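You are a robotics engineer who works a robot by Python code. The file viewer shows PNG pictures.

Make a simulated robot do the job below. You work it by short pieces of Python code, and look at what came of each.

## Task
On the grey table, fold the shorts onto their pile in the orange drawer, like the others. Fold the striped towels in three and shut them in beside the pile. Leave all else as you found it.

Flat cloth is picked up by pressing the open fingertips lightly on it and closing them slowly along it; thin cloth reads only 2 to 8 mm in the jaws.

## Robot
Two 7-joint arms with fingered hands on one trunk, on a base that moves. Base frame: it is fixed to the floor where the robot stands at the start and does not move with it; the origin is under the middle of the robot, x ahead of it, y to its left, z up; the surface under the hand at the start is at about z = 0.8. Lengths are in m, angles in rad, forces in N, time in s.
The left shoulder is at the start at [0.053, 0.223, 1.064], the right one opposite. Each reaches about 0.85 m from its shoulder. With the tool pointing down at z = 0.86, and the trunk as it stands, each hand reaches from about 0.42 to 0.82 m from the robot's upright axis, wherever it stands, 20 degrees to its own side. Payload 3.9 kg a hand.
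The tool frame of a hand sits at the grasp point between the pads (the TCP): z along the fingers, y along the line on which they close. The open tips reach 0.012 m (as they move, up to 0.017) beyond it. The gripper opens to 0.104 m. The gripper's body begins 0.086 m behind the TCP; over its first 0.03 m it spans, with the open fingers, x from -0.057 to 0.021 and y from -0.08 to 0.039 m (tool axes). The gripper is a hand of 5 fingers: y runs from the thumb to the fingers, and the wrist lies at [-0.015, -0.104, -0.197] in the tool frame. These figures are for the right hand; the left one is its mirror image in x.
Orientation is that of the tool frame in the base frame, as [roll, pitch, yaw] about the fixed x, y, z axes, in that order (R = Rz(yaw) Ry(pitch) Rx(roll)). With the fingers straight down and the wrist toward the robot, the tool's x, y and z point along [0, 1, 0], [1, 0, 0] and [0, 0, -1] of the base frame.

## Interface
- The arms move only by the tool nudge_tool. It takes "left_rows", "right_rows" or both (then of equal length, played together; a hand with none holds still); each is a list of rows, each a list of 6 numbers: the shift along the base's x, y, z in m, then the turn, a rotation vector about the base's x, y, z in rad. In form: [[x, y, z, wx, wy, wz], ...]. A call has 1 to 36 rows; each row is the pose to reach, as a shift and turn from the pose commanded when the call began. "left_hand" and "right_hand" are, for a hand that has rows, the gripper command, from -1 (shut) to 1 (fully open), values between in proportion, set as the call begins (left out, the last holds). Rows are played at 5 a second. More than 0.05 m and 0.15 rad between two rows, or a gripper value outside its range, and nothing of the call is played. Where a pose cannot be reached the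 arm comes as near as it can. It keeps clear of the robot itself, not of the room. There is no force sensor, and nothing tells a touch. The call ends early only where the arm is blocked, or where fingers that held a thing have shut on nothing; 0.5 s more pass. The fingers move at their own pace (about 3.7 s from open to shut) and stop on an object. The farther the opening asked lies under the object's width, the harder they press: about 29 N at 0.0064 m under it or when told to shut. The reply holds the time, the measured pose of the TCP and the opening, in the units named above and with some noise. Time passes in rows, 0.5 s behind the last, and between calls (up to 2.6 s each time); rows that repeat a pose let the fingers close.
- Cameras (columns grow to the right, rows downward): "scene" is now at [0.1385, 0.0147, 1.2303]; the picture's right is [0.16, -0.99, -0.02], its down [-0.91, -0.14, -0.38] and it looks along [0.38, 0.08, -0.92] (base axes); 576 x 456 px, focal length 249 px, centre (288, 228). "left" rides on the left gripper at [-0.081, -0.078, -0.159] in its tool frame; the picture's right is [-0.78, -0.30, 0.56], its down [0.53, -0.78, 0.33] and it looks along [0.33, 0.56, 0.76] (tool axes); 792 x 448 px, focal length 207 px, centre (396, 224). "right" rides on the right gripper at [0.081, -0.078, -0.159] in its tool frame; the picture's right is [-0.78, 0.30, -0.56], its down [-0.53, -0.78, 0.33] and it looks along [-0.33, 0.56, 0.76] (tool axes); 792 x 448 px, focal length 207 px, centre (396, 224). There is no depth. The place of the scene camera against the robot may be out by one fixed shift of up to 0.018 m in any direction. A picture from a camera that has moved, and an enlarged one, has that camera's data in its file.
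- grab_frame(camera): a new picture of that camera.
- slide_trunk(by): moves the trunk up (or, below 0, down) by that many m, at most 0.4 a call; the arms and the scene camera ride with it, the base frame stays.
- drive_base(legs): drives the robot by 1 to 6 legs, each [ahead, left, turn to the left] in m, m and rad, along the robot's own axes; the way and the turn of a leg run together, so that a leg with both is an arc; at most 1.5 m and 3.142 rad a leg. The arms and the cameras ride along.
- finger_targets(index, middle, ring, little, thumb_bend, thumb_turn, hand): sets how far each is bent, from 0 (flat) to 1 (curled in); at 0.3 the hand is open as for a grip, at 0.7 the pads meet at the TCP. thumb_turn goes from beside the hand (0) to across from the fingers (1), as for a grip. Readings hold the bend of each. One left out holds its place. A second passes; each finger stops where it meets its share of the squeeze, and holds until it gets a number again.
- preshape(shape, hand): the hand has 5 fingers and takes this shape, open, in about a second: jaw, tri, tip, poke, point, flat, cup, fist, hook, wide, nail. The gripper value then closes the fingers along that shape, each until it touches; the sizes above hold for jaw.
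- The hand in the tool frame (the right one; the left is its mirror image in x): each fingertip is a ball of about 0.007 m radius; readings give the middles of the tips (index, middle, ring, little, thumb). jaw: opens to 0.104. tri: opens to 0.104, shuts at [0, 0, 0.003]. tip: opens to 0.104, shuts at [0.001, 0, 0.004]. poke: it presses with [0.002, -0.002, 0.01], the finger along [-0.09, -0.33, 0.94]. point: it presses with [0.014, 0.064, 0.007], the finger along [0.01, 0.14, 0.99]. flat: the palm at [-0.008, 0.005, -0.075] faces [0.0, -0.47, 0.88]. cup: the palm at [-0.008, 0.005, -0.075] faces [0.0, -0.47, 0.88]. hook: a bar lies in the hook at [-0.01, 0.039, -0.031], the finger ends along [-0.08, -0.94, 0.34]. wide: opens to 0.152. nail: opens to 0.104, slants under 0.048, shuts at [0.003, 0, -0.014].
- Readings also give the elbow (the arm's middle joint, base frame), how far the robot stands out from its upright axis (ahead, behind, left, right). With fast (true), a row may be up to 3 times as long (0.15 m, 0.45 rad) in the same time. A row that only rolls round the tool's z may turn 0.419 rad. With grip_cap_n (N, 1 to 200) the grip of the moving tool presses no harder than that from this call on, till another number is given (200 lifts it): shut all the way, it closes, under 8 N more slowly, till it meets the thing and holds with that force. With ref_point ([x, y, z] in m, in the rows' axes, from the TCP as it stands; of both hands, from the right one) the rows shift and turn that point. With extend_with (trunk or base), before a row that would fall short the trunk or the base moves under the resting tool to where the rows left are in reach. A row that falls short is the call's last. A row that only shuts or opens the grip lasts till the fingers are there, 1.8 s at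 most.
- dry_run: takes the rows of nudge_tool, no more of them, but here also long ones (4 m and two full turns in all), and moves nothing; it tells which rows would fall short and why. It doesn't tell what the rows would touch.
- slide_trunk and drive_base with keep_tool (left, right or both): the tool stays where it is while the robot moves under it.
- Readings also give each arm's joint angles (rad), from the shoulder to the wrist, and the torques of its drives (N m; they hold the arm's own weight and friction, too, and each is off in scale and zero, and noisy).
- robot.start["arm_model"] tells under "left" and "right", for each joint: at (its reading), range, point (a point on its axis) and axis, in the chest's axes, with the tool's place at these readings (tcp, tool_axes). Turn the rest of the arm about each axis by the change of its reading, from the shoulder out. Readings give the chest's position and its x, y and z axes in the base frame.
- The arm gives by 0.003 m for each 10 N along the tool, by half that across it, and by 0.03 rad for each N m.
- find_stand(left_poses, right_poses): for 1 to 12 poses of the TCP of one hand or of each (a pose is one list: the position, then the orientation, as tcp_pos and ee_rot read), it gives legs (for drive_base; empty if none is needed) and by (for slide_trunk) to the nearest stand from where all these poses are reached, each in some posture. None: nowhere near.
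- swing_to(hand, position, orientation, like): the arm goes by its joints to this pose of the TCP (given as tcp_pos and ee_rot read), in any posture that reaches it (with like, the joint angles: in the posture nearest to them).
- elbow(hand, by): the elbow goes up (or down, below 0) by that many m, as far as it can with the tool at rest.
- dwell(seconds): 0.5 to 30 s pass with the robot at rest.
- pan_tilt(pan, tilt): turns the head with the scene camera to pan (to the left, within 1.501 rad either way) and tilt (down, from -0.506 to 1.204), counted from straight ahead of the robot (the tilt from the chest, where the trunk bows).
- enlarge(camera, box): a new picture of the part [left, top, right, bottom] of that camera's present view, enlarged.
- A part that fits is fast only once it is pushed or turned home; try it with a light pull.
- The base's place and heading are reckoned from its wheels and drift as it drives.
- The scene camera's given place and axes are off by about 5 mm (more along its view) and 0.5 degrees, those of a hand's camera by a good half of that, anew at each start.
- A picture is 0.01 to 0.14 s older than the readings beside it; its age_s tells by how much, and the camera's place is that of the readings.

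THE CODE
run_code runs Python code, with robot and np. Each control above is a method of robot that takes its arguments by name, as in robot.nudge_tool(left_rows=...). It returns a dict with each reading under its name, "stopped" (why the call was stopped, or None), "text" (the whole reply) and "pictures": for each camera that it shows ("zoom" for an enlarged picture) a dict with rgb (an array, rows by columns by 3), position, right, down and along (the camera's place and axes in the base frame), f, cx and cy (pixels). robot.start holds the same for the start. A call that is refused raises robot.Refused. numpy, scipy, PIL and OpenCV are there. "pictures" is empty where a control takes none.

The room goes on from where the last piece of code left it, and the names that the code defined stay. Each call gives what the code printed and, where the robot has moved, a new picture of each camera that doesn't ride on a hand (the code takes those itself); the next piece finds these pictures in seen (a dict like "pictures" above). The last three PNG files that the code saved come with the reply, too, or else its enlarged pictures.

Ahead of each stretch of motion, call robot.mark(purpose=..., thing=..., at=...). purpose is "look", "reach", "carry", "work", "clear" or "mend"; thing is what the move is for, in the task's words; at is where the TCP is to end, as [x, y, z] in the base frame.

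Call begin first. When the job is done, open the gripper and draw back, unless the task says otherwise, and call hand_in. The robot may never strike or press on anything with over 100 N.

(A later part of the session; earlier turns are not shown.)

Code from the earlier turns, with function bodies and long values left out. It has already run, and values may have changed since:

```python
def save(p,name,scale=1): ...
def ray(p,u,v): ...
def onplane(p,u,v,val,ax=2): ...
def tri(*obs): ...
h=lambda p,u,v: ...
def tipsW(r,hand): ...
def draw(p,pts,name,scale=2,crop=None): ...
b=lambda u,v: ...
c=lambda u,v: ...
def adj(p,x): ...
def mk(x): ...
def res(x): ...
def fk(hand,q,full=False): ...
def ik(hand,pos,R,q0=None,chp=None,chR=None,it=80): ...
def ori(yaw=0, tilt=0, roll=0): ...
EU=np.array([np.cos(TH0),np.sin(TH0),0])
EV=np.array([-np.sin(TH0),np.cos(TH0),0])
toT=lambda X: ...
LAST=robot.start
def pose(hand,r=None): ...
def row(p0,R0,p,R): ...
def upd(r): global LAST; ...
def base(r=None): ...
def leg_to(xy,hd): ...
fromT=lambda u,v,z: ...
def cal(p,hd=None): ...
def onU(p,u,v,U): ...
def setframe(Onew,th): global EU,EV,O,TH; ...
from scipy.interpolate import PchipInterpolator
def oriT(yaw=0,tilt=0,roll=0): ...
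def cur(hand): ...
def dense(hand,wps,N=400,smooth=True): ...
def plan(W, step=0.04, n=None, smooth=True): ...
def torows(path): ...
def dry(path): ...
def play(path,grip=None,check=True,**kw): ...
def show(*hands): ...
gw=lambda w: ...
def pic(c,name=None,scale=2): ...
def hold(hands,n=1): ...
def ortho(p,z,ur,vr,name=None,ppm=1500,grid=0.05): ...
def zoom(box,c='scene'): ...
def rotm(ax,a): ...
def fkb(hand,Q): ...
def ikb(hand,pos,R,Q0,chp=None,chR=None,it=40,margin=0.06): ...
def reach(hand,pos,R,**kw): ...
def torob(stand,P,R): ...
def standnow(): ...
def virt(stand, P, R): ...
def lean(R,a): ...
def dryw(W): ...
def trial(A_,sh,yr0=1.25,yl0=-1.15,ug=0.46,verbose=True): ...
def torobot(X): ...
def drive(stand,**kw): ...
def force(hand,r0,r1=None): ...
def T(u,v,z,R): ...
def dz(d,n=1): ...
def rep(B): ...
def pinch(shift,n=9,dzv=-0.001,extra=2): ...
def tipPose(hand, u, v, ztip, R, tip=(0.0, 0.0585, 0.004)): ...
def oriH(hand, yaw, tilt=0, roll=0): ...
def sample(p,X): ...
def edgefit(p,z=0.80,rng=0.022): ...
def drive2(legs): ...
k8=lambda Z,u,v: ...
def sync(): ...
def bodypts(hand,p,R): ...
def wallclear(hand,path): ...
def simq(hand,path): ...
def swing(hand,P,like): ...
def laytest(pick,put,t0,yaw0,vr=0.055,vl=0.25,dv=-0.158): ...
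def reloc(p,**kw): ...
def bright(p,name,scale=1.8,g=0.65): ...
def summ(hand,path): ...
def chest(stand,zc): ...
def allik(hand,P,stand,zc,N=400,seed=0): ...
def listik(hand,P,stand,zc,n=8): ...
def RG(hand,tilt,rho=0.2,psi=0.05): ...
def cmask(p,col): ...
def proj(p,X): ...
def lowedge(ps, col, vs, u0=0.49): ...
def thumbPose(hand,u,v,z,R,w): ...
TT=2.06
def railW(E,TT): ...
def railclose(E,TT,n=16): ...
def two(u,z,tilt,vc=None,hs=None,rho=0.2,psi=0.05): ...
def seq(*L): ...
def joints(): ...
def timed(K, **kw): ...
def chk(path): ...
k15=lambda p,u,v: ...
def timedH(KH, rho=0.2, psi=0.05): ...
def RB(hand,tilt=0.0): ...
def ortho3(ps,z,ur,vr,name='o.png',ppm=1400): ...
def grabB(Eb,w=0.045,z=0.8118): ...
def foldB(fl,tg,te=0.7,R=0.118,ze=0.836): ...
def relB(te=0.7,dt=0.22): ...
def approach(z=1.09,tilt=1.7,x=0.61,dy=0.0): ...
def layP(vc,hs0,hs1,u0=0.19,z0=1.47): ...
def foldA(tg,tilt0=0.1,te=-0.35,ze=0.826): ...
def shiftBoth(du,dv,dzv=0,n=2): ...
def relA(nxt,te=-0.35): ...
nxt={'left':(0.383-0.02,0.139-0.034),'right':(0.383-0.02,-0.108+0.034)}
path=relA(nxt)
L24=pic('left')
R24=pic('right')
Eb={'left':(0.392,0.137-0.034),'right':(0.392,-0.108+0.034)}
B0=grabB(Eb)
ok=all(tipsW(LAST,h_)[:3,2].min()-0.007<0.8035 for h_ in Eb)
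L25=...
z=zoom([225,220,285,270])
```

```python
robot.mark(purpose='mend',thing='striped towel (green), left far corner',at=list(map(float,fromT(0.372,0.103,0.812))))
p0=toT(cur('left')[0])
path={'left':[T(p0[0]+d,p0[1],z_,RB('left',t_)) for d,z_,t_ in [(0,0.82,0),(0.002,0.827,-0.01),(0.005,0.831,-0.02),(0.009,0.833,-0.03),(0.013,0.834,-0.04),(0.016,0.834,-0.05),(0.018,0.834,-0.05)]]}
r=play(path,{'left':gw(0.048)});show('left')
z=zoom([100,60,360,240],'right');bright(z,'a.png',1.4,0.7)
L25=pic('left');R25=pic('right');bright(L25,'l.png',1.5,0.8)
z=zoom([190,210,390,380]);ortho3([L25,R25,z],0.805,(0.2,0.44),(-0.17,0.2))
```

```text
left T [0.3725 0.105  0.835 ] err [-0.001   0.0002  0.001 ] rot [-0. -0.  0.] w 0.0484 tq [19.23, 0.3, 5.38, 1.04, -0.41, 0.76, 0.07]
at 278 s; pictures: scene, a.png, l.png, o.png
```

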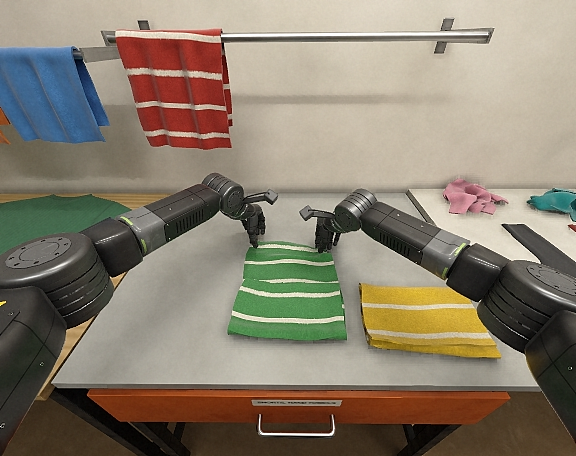

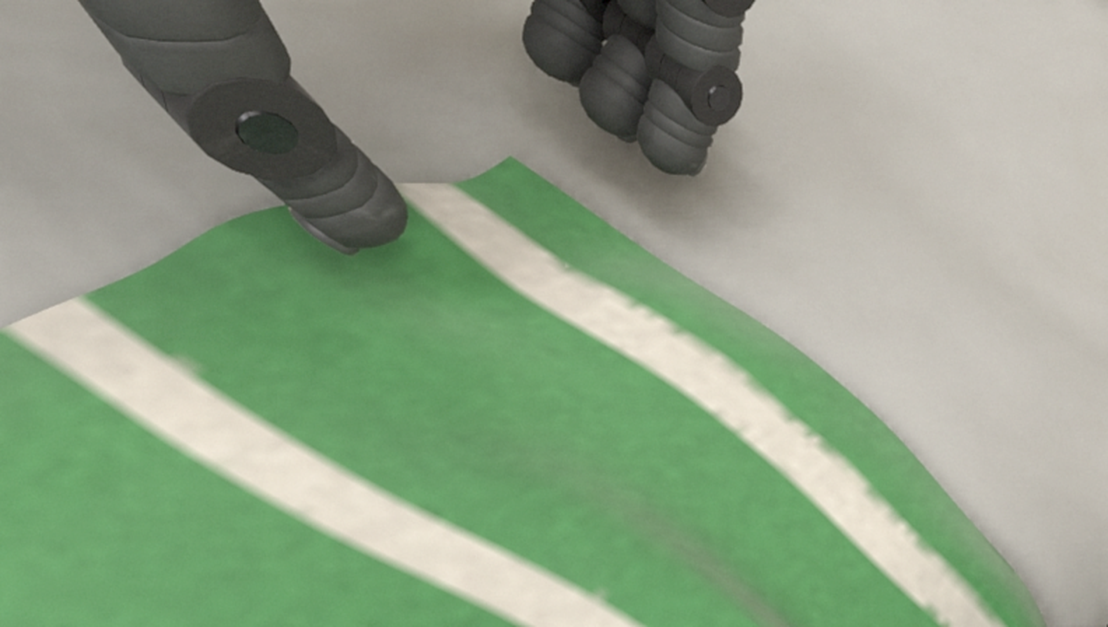

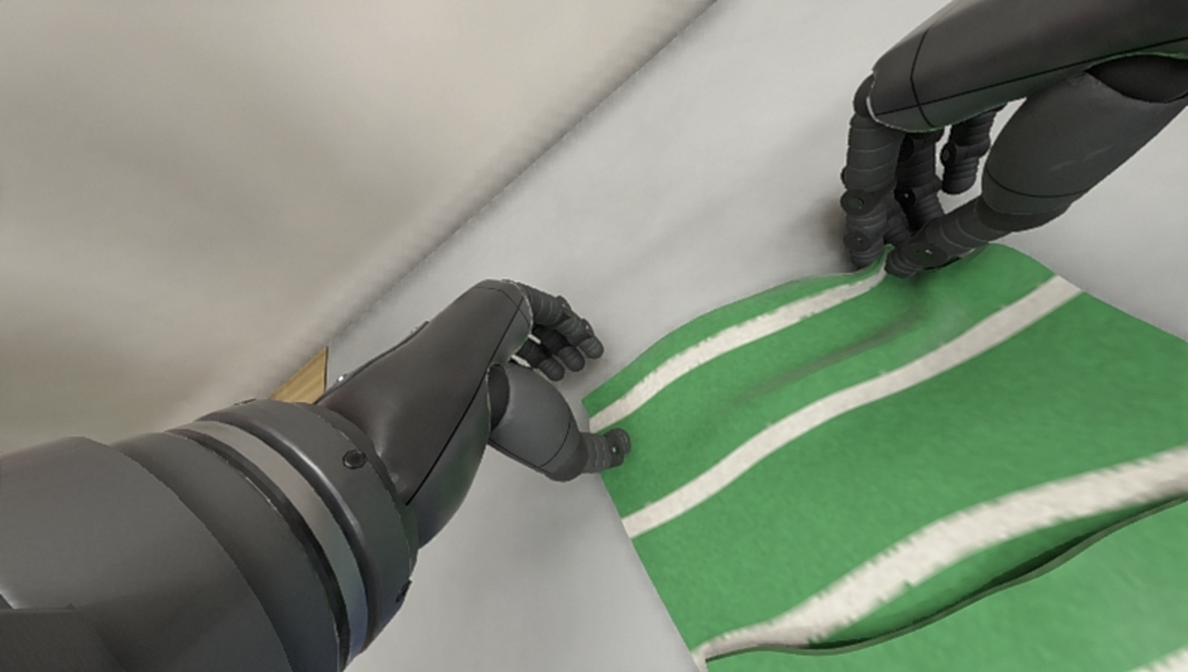

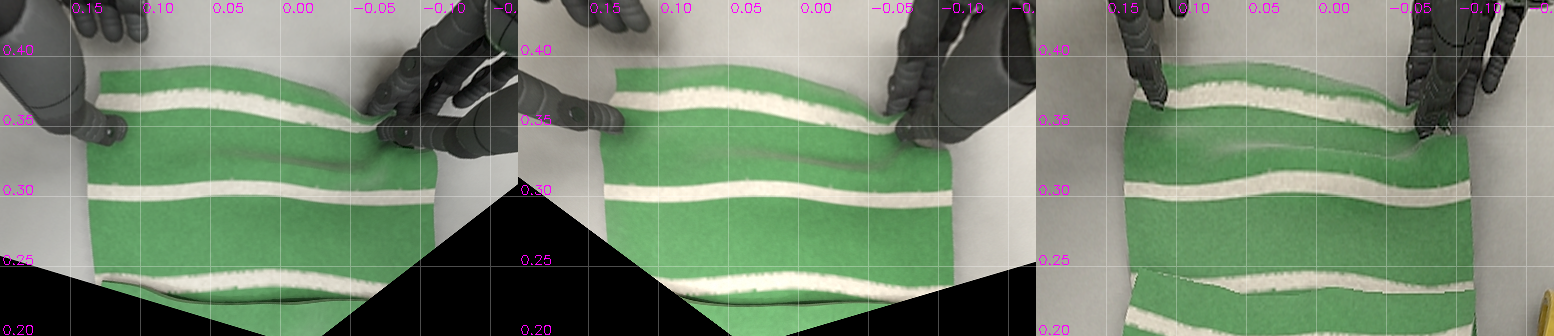

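```python
def grabB(Eb,w=0.056,z=0.8115,tilt=-0.04):
    off=w/2+0.007-0.010
    W={h_:[T(e[0]-off,e[1],0.826,RB(h_,tilt)),T(e[0]-off,e[1],0.817,RB(h_,tilt))] for h_,e in Eb.items()}
    path=plan(W,step=0.012)
    for h_,e in Eb.items(): path[h_]+=[T(e[0]-off,e[1],z,RB(h_,tilt))]*2
    B0=LAST;play(path,{h_:gw(w) for h_ in Eb});rep(B0);return B0
B0=grabB({'left':(0.391,0.129-0.033)})
r=pinch({'left':(-0.02,0.002)},n=10,extra=2);rep(B0);print(LAST['left_bend'],LAST['left_fingertips'])
z=zoom([110,70,310,210],'right');bright(z,'a.png',1.4,0.6)
L25=pic('left');bright(L25,'l.png',1.5,0.8)
```

```text
left z cmd 0.8115 err [-0.0003  0.0004  0.0032] F [ 0.3 -0.2  3.2] tips z [0.803  0.8018 0.8026 0.8131 0.806 ] w 0.0546
right z cmd 0.8108 err [-0.0006  0.0006  0.0031] F [-0.6 -0.3  0.4] tips z [0.8029 0.8006 0.8034 0.8123 0.8043] w 0.0
left z cmd 0.8105 err [ 0.0003 -0.0004  0.0043] F [ 0.6 -0.6  4. ] tips z [0.8032 0.8013 0.804  0.8139 0.8039] w 0.0
right z cmd 0.8108 err [-0.0005  0.0006  0.0031] F [ 0.5 -0.1 -0.3] tips z [0.8029 0.8006 0.8034 0.8123 0.8043] w 0.0
[0.68, 0.7, 0.72, 0.72, 0.7, 1.0] [[-0.006, 0.0062, 0.0052], [0.011, 0.0046, 0.0049], [0.0272, -0.0015, 0.0002], [0.0425, 0.0015, -0.012], [0.0005, -0.0131, 0.0043]]
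at 282 s; pictures: scene, a.png, l.png
```

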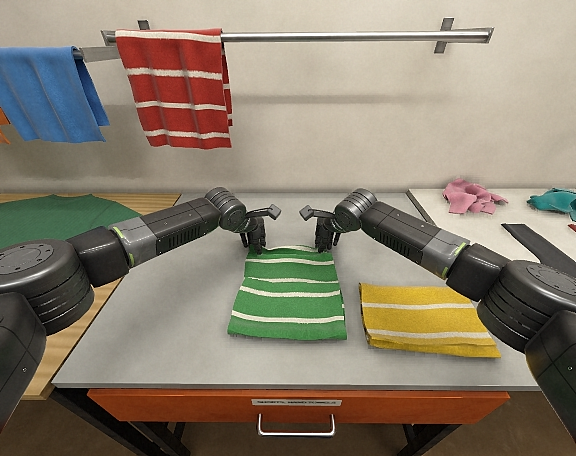

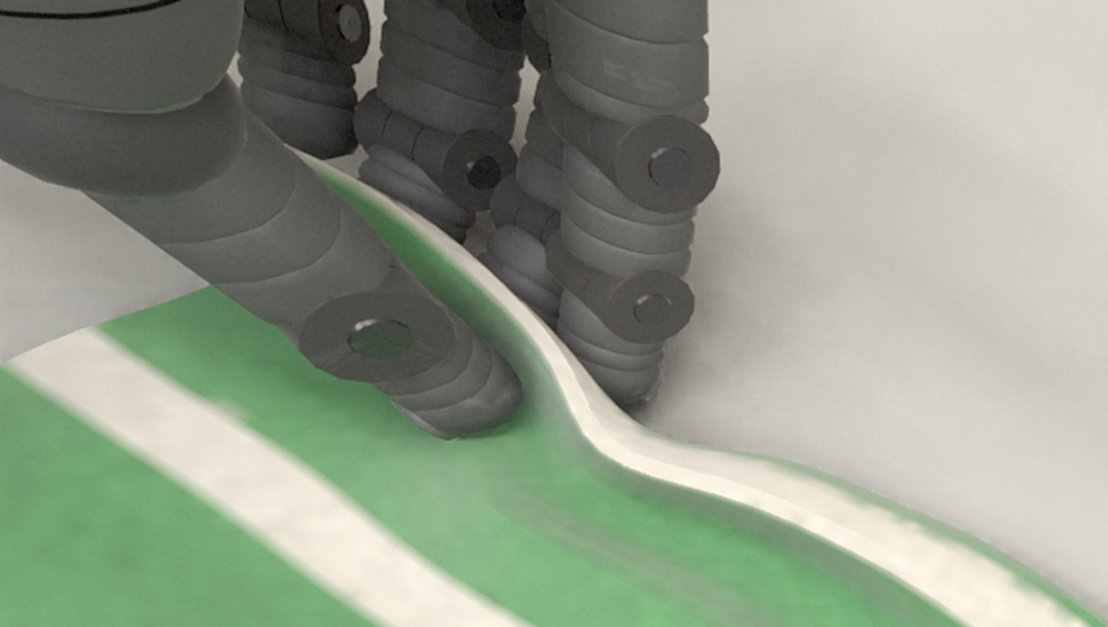

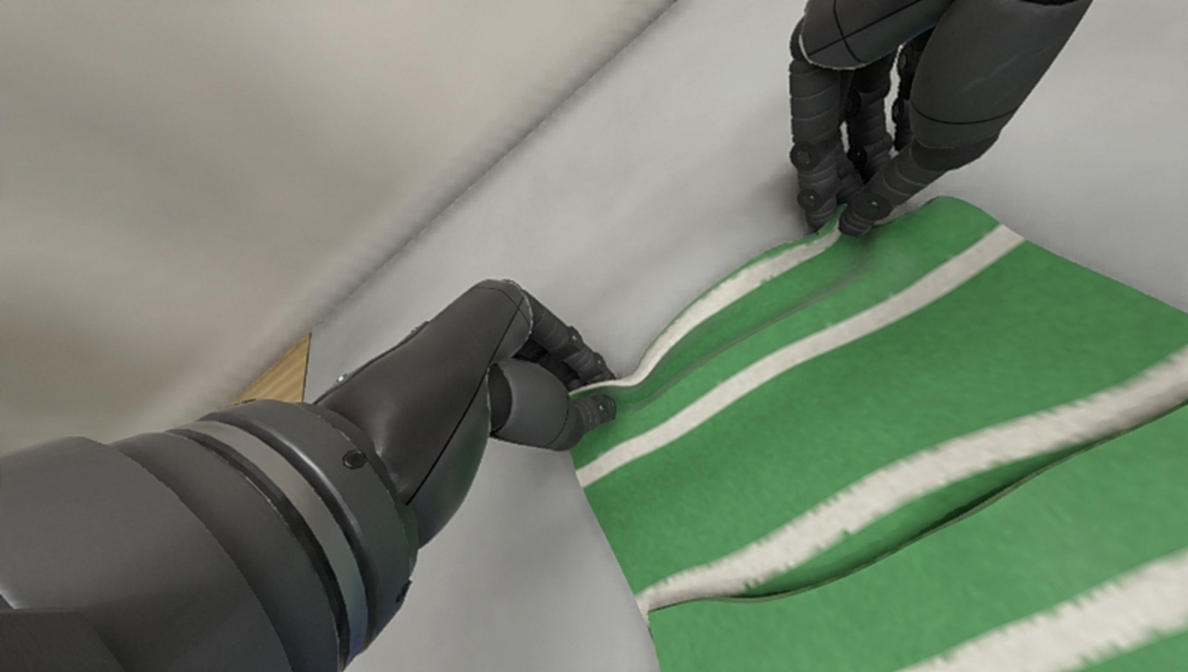

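```python
path=foldB({'left':0.24,'right':0.232},{'left':(0.136,0.104),'right':(0.113,-0.074)},R=0.108,ze=0.835);chk(path)
robot.mark(purpose='work',thing='striped towel (green)',at=list(map(float,fromT(0.125,0.015,0.835))))
r=play(path);show();joints()
L26=pic('left');R26=pic('right');bright(L26,'l.png',1.5,0.8);bright(R26,'r.png',1.5,0.8)
z=zoom([190,230,390,400]);save(z,'z.png',1.6)
```

```text
left 18 step 0.023 rot 0.061 ('err 0.0000', 'qmin', array([ 1.33,  0.38, -1.84,  1.09, -0.36, -1.35,  0.79]), 'qmax', array([ 1.74,  0.82, -1.65,  2.29,  1.2 , -0.83,  1.77]), 'elbow zmin 0.996', 'wrist zmin 0.919', 'qend', array([ 1.33,  0.81, -1.84,  2.28, -0.36, -1.35,  1.77]))
right 18 step 0.026 rot 0.061 ('err 0.0000', 'qmin', array([ 1.14,  0.32, -1.68,  1.01, -0.41, -1.44,  0.71]), 'qmax', array([ 1.55,  0.75, -1.39,  2.34,  1.04, -0.95,  1.62]), 'elbow zmin 0.948', 'wrist zmin 0.919', 'qend', array([ 1.14,  0.75, -1.68,  2.33, -0.41, -1.44,  1.62]))
every row is in reach
left T [0.1353 0.1038 0.8355] err [-0.0007 -0.0001  0.0005] rot [-0.002 -0.002  0.002] w 0.0 tq [11.41, 1.92, 5.89, 2.92, -1.25, -0.45, -0.01]
right T [ 0.1128 -0.0742  0.8353] err [-0.0003 -0.0002  0.0003] rot [ 0.002 -0.     0.002] w 0.0 tq [10.64, 3.93, 5.7, 3.07, -1.02, -0.26, -0.03]
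left [1.33, 0.803, -1.841, 2.286, -0.361, -1.356, 1.768] elbow [-0.082  0.449  0.995]
right [1.114, 0.757, -1.655, 2.332, -0.415, -1.422, 1.613] elbow [-0.092 -0.43   0.947]
at 287 s; pictures: scene, l.png, r.png, z.png
```

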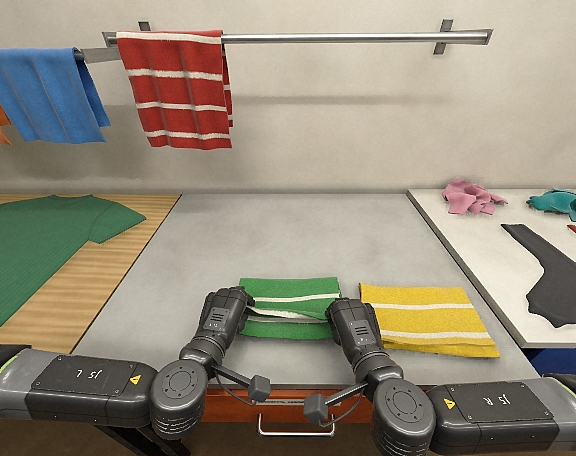

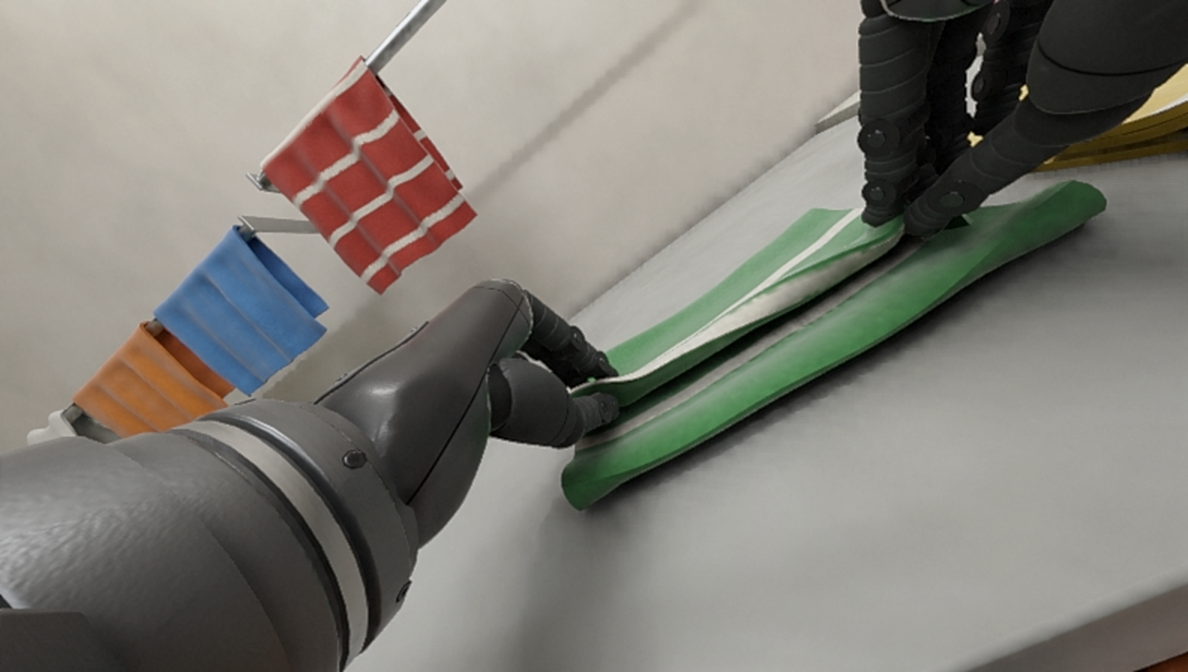

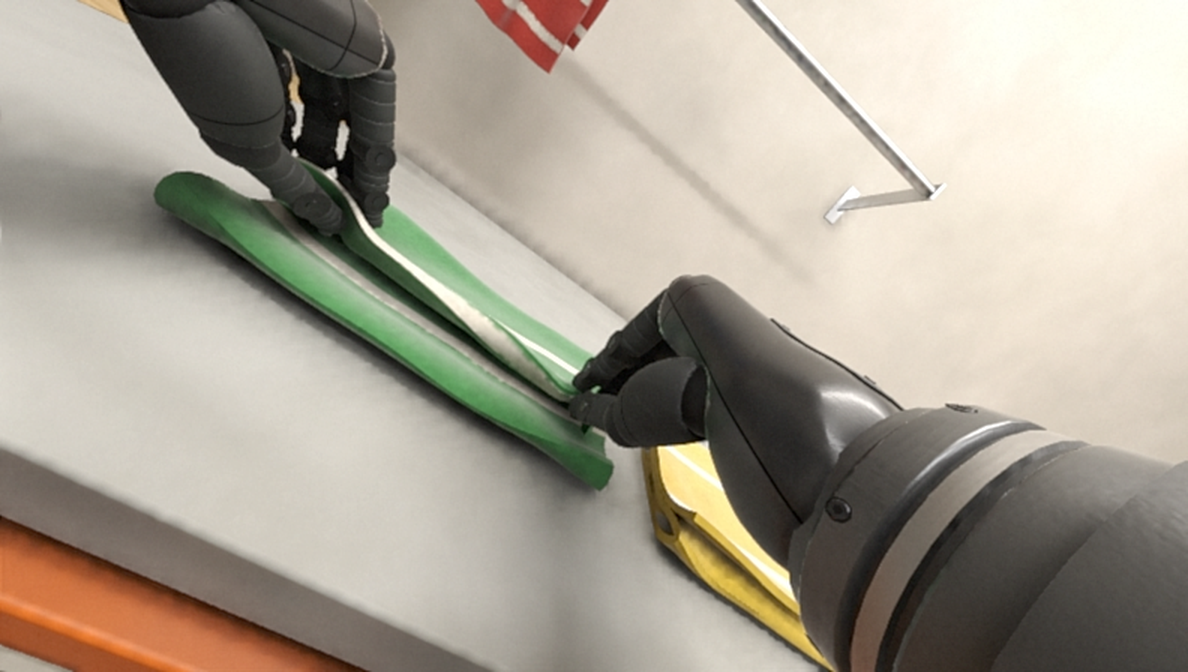

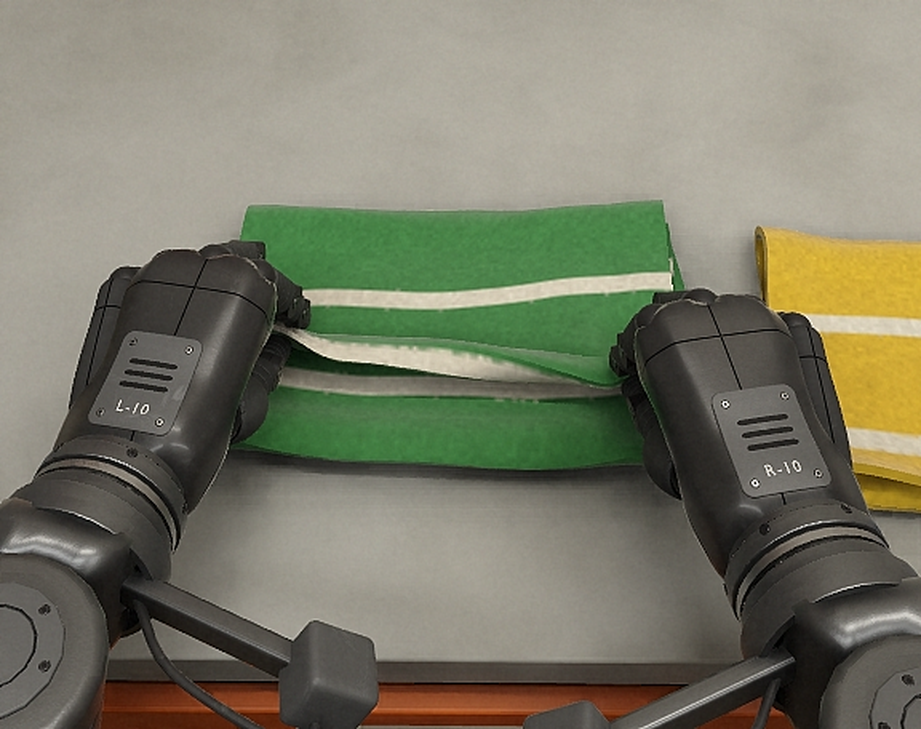

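```python
def nudge2(D,n=2): return play({h_:[(cur(h_)[0]+(d[0]*EU+d[1]*EV+np.array([0,0,d[2]]))*(i+1)/n,cur(h_)[1]) for i in range(n)] for h_,d in D.items()},check=False)
nudge2({'left':(0,-0.002,0),'right':(-0.006,-0.004,0)})
def relB(back,te=0.7,dt=0.25):
    KH={}
    for h_ in ('left','right'):
        p0=toT(cur(h_)[0]);s=1 if h_=='left' else -1
        KH[h_]=[(0,*p0,te),(1.0,p0[0]-0.004,p0[1],p0[2]+0.01,te+0.2*dt),(1.8,p0[0]-0.4*back[h_],p0[1]+s*0.003,p0[2]+0.022,te+0.6*dt),(2.6,p0[0]-back[h_],p0[1]+s*0.008,p0[2]+0.032,te+dt)]
    return timedH(KH,rho=0.13,psi=0.12)
path=relB({'left':0.055,'right':0.04});chk(path)
robot.mark(purpose='clear',thing='striped towel (green)',at=list(map(float,fromT(0.08,0.015,0.867))))
r=play(path,{'left':gw(0.06),'right':gw(0.06)});show()
L26=pic('left');R26=pic('right');bright(L26,'l.png',1.5,0.8);bright(R26,'r.png',1.5,0.8)
z=zoom([190,230,390,400]);save(z,'z.png',1.6)
```

```text
left 13 step 0.011 rot 0.034 ('err 0.0000', 'qmin', array([ 1.22,  0.8 , -1.95,  2.28, -0.8 , -1.56,  1.75]), 'qmax', array([ 1.33,  0.83, -1.84,  2.42, -0.36, -1.35,  1.77]), 'elbow zmin 0.972', 'wrist zmin 0.899', 'qend', array([ 1.22,  0.83, -1.95,  2.42, -0.8 , -1.56,  1.75]))
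right 13 step 0.009 rot 0.034 ('err 0.0000', 'qmin', array([ 1.01,  0.76, -1.78,  2.35, -0.85, -1.55,  1.59]), 'qmax', array([ 1.1 ,  0.79, -1.66,  2.44, -0.43, -1.43,  1.61]), 'elbow zmin 0.927', 'wrist zmin 0.899', 'qend', array([ 1.01,  0.79, -1.78,  2.44, -0.85, -1.55,  1.59]))
every row is in reach
left T [0.0813 0.1098 0.867 ] err [ 0.0002 -0.0002  0.    ] rot [ 0.001  0.003 -0.002] w 0.0597 tq [9.16, 2.09, 4.73, 4.54, -1.37, -0.2, 0.04]
right T [ 0.0662 -0.0862  0.8677] err [-0.0009 -0.0001  0.0007] rot [0.003 0.003 0.   ] w 0.0601 tq [8.92, 3.79, 4.64, 4.09, -1.24, -0.07, 0.07]
at 292 s; pictures: scene, l.png, r.png, z.png
```

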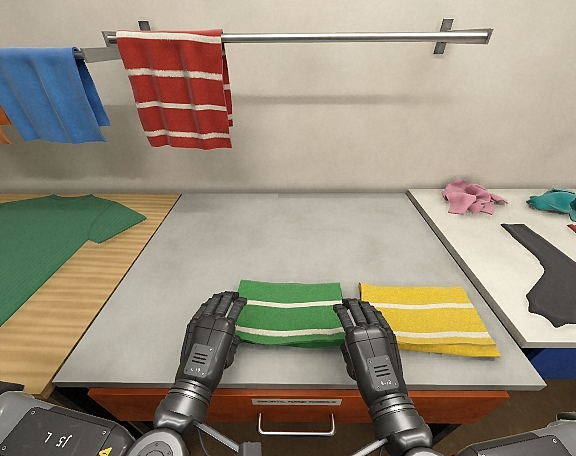

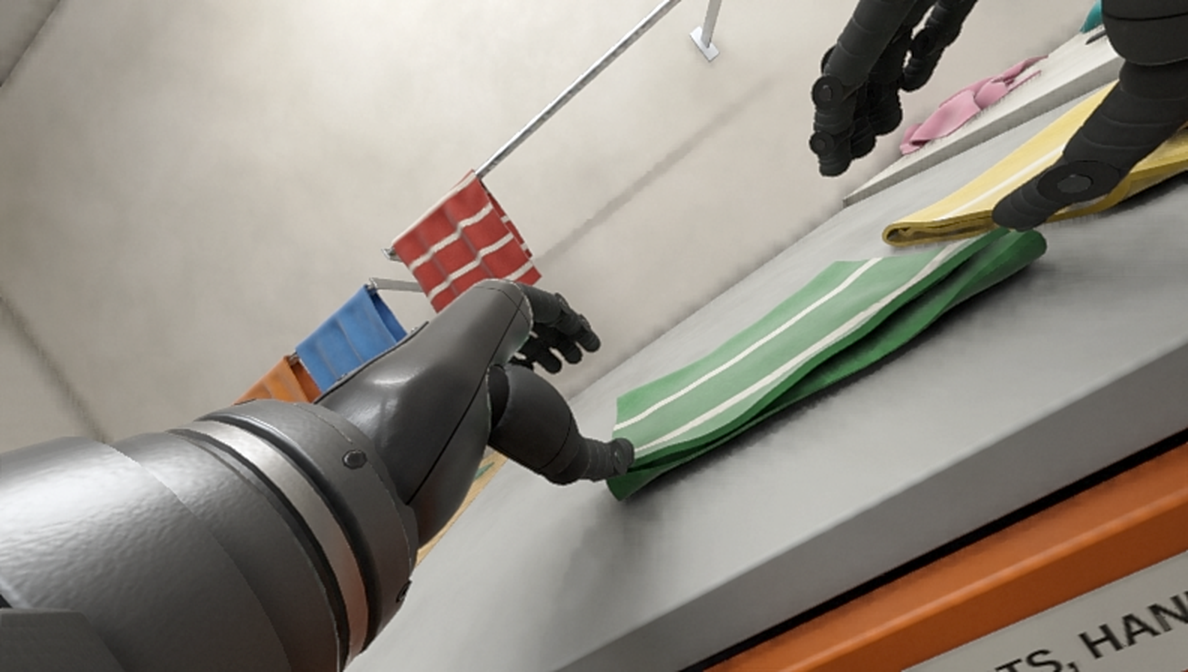

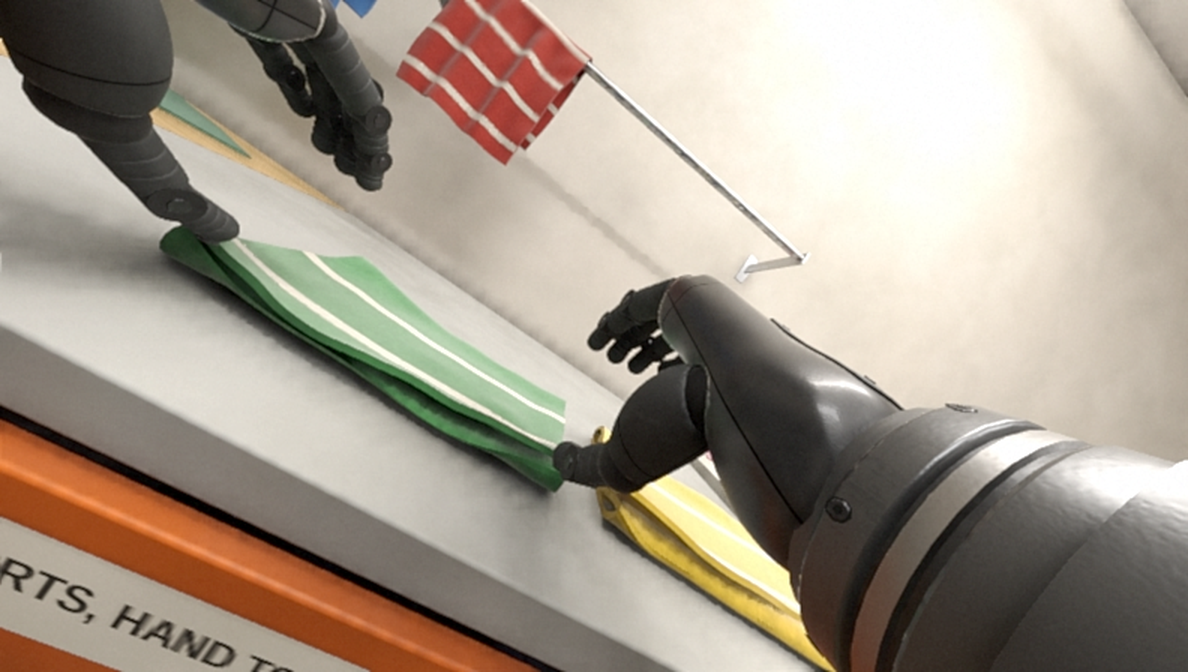

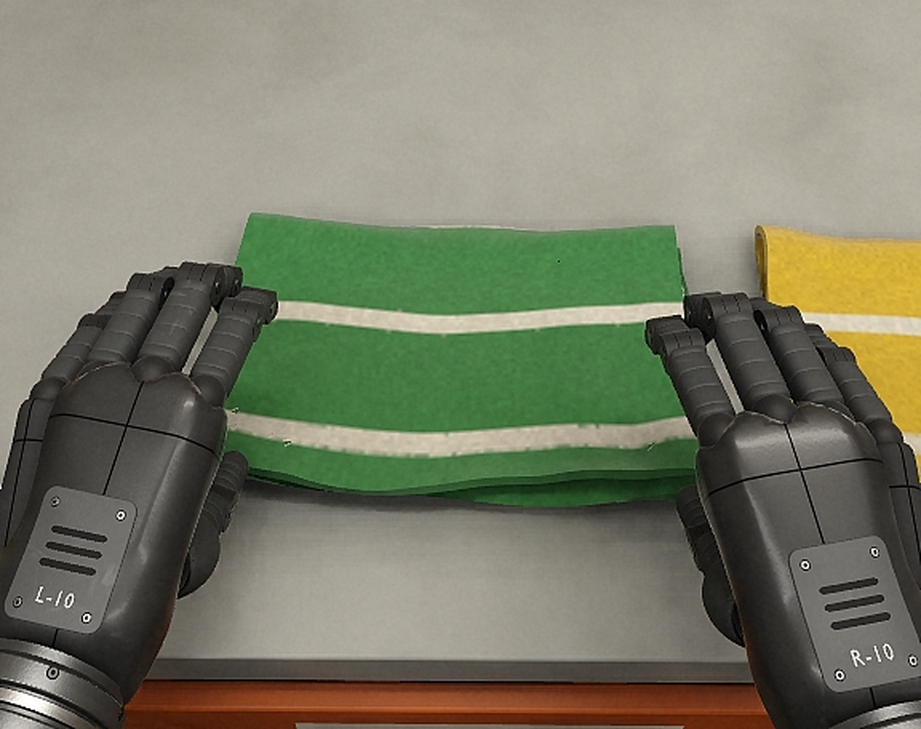

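```python
pl=toT(cur('left')[0]);pr=toT(cur('right')[0]);A=approach(dy=0.085)
W={'left':[T(pl[0]+0.012,pl[1]+0.01,pl[2]+0.05,RG('left',1.12,0.15,0.1)),T(0.16,0.15,0.99,RG('left',1.4)),A['left']],
   'right':[T(pr[0]+0.012,pr[1]+0.005,pr[2]+0.05,RG('right',1.12,0.15,0.1)),T(0.15,-0.04,0.99,RG('right',1.4)),A['right']]}
path=plan(W,step=0.03);chk(path)
robot.mark(purpose='reach',thing='striped towel (red)',at=list(map(float,fromT(0.49,0.29,1.085))))
r=play(path,{'left':gw(0.075),'right':gw(0.075)});joints()
if min(LAST['left_elbow'][2],LAST['right_elbow'][2])>0.92:
    r=drive((-0.218,0.18,0.04));show()
    S28=pic('scene','s.png');L28=pic('left','l.png',1.5);R28=pic('right','r.png',1.5)
    lowedge([S28,L28,R28],'r',np.arange(0.41,0.16,-0.015))
```

```text
left 11 step 0.030 rot 0.093 ('err 0.0000', 'qmin', array([ 1.23,  0.86, -1.93,  1.85, -1.22, -1.55,  1.74]), 'qmax', array([ 1.53,  0.98, -1.75,  2.44, -0.87, -1.22,  2.28]), 'elbow zmin 0.979', 'wrist zmin 0.907', 'qend', array([ 1.53,  0.89, -1.75,  1.85, -1.22, -1.22,  2.28]))
right 11 step 0.031 rot 0.093 ('err 0.0000', 'qmin', array([ 1.03,  0.45, -1.76,  1.73, -1.15, -1.56,  1.58]), 'qmax', array([ 1.39,  0.78, -1.56,  2.45, -0.91, -1.25,  1.91]), 'elbow zmin 0.931', 'wrist zmin 0.908', 'qend', array([ 1.39,  0.45, -1.56,  1.73, -1.15, -1.25,  1.91]))
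every row is in reach
left [1.55, 0.888, -1.766, 1.868, -1.208, -1.229, 2.274] elbow [-0.087  0.469  1.05 ]
right [1.395, 0.463, -1.571, 1.747, -1.145, -1.258, 1.911] elbow [-0.013 -0.347  0.997]
leg [0.133 0.176 0.039] stand [-0.2241  0.1779  0.0417]
left T [0.3837 0.3721 1.0891] err [0. 0. 0.] rot [0. 0. 0.] w 0.0733 tq [13.62, 0.15, 7.39, 2.03, -0.66, -0.57, 0.01]
right T [0.391  0.1958 1.0889] err [0. 0. 0.] rot [0. 0. 0.] w 0.0722 tq [15.06, 2.0, 7.28, 1.61, -0.79, -0.58, -0.01]
v 0.410 [None, (0.521, 1.07, 0.0005)]
v 0.395 [(0.492, 1.0645, 0.0005), (0.496, 1.0625, 0.0)]
v 0.380 [(0.487, 1.064, 0.0), (0.492, 1.062, 0.0)]
v 0.365 [(0.49, 1.0655, 0.0), (0.496, 1.063, 0.0)]
v 0.350 [(0.494, 1.0665, 0.0), (0.498, 1.065, 0.0005)]
v 0.335 [(0.482, 1.0665, 0.0), (0.484, 1.065, 0.0005)]
v 0.320 [(0.475, 1.0655, 0.0005), (0.481, 1.063, 0.0)]
v 0.305 [(0.478, 1.0645, 0.0), (0.484, 1.062, 0.0)]
v 0.290 [(0.478, 1.0625, 0.0), (0.485, 1.0595, 0.0)]
v 0.275 [(0.486, 1.0595, 0.0), (0.492, 1.0565, 0.0)]
v 0.260 [(0.486, 1.0595, 0.0005), (0.492, 1.0565, 0.0005)]
v 0.245 [(0.478, 1.0585, 0.0005), (0.485, 1.0555, 0.0005)]
v 0.230 [(0.485, 1.058, 0.0), (0.491, 1.0555, 0.0)]
v 0.215 [(0.491, 1.0585, 0.0005), (0.499, 1.055, 0.0)]
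v 0.200 [(0.53, 1.09, 0.0215), (0.53, 1.09, 0.027)]
v 0.185 [(0.505, 1.062, 0.0), (0.513, 1.059, 0.0)]
v 0.170 [(0.53, 1.107, 0.0385), (0.53, 1.107, 0.0425)]
at 297 s; pictures: scene, s.png, l.png, r.png
```

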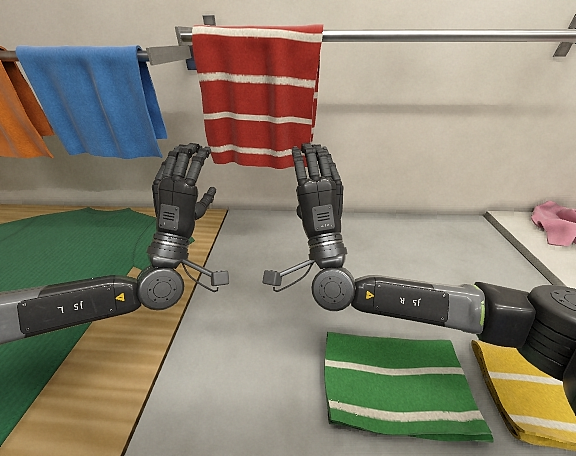

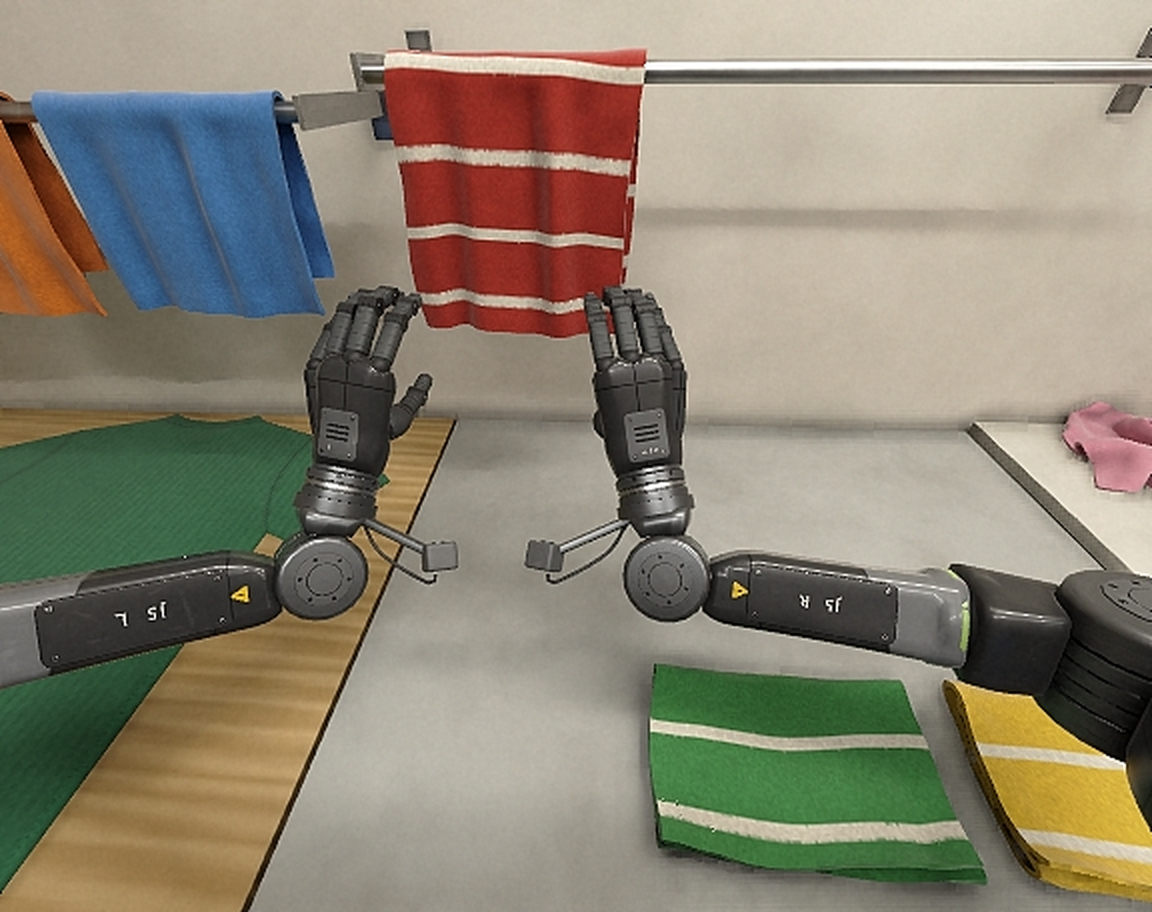

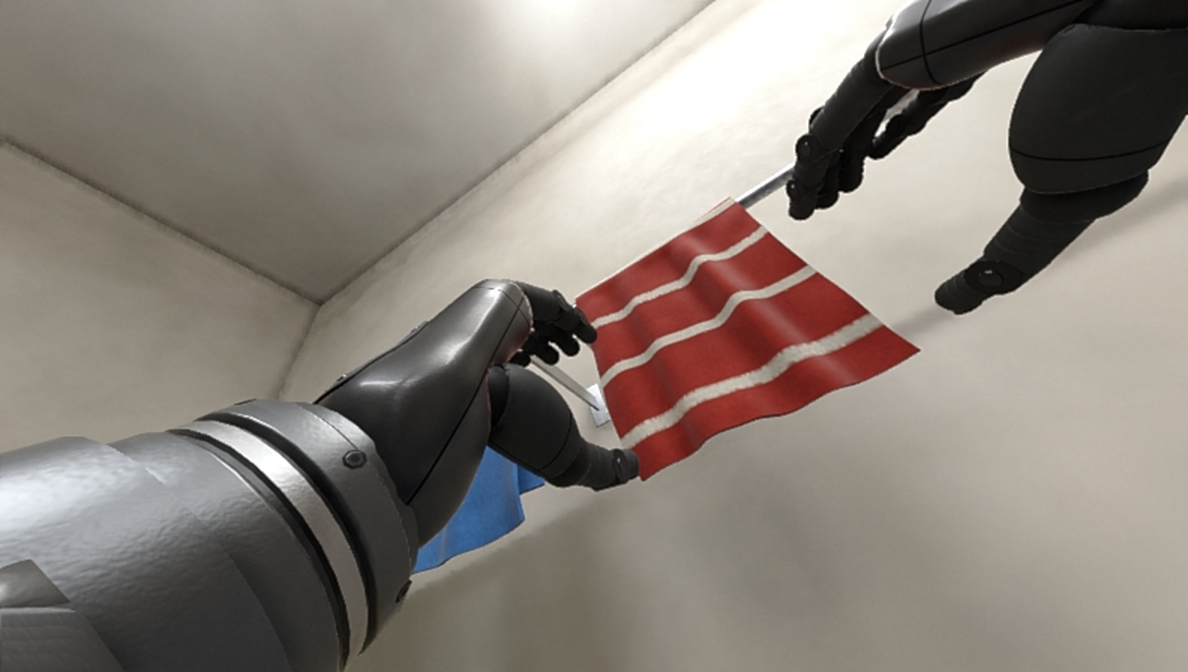

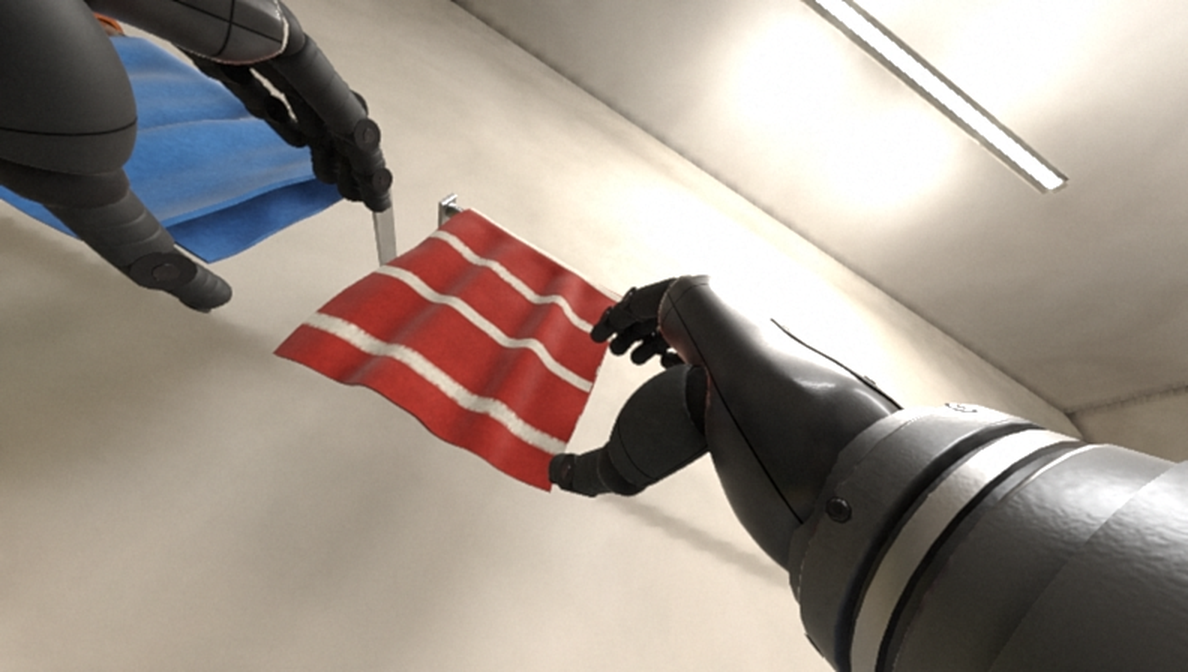

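```python
C={}
for nm,o in {'lc':[k15(L28,643,482),k15(R28,274,352),h(S28,427,326)],'rc':[k15(L28,921,350),k15(R28,551,492)]}.items():
    X,e=tri(*o);C[nm]=toT(X);print(nm,toT(X).round(4),e)
E={'left':(0.492,C['lc'][1]-0.027,1.0635),'right':(0.498,C['rc'][1]+0.029,1.057)}
W=railW(E,TT);path=plan(W,step=0.025);chk(path);print(E)
```

```text
lc [0.4922 0.398  1.0624] [0.0017, 0.0026, 0.0012]
rc [0.4926 0.1745 1.0572] [0.0022, 0.0022]
left 7 step 0.027 rot 0.073 ('err 0.0000', 'qmin', array([ 1.47,  0.42, -1.78,  0.89, -1.55, -1.45,  2.34]), 'qmax', array([ 1.52,  0.84, -1.76,  1.78, -1.31, -1.28,  2.82]), 'elbow zmin 1.011', 'wrist zmin 0.904', 'qend', array([ 1.47,  0.42, -1.76,  0.89, -1.55, -1.45,  2.82]))
right 7 step 0.027 rot 0.073 ('err 0.0000', 'qmin', array([ 1.36,  0.06, -1.65,  0.71, -1.56, -1.41,  1.98]), 'qmax', array([ 1.4 ,  0.43, -1.59,  1.66, -1.25, -1.29,  2.55]), 'elbow zmin 0.980', 'wrist zmin 0.898', 'qend', array([ 1.4 ,  0.06, -1.65,  0.71, -1.56, -1.41,  2.55]))
every row is in reach
{'left': (0.492, np.float64(0.3710022120040149), 1.0635), 'right': (0.498, np.float64(0.20347092074810755), 1.057)}
at 297 s; pictures: scene
```

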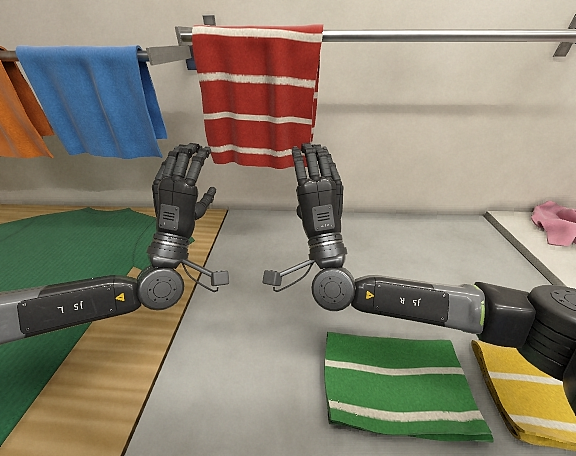

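```python
pc=railclose(E,TT)
r=play(path);show()
L18=pic('left');bright(L18,'l0.png',1.2,0.8)
if not r.get('stopped'):
    r=play(pc,{'left':-1,'right':-1});show();joints()
    L19=pic('left');R19=pic('right');bright(L19,'l.png',1.3,0.8);bright(R19,'r.png',1.3,0.8)
```

```text
left T [0.4935 0.3671 1.0867] err [-0.0021 -0.0019  0.0009] rot [-0.002  0.001  0.   ] w 0.0733 tq [18.19, 0.97, 5.74, 0.38, -0.01, -0.35, 0.01]
right T [0.5005 0.2036 1.0804] err [-0.001  -0.0013  0.0011] rot [ 0.004 -0.     0.   ] w 0.0722 tq [18.02, -0.49, 4.48, 0.66, -0.26, -0.52, -0.03]
left T [0.4937 0.3695 1.0949] err [-0.0019 -0.0014  0.0013] rot [-0.002  0.004  0.003] w 0.0 tq [18.36, 0.51, 5.57, 0.02, -0.12, -0.48, 0.06]
right T [0.4995 0.202  1.0887] err [-0.0021 -0.001   0.0016] rot [ 0.003  0.001 -0.005] w 0.0 tq [19.34, 0.73, 5.02, 0.95, -0.08, -0.42, 0.02]
left [1.478, 0.442, -1.747, 0.925, -1.553, -1.433, 2.808] elbow [0.104 0.535 1.017]
right [1.405, 0.084, -1.616, 0.756, -1.576, -1.384, 2.522] elbow [ 0.148 -0.04   0.991]
at 304 s; pictures: scene, l0.png, l.png, r.png
```

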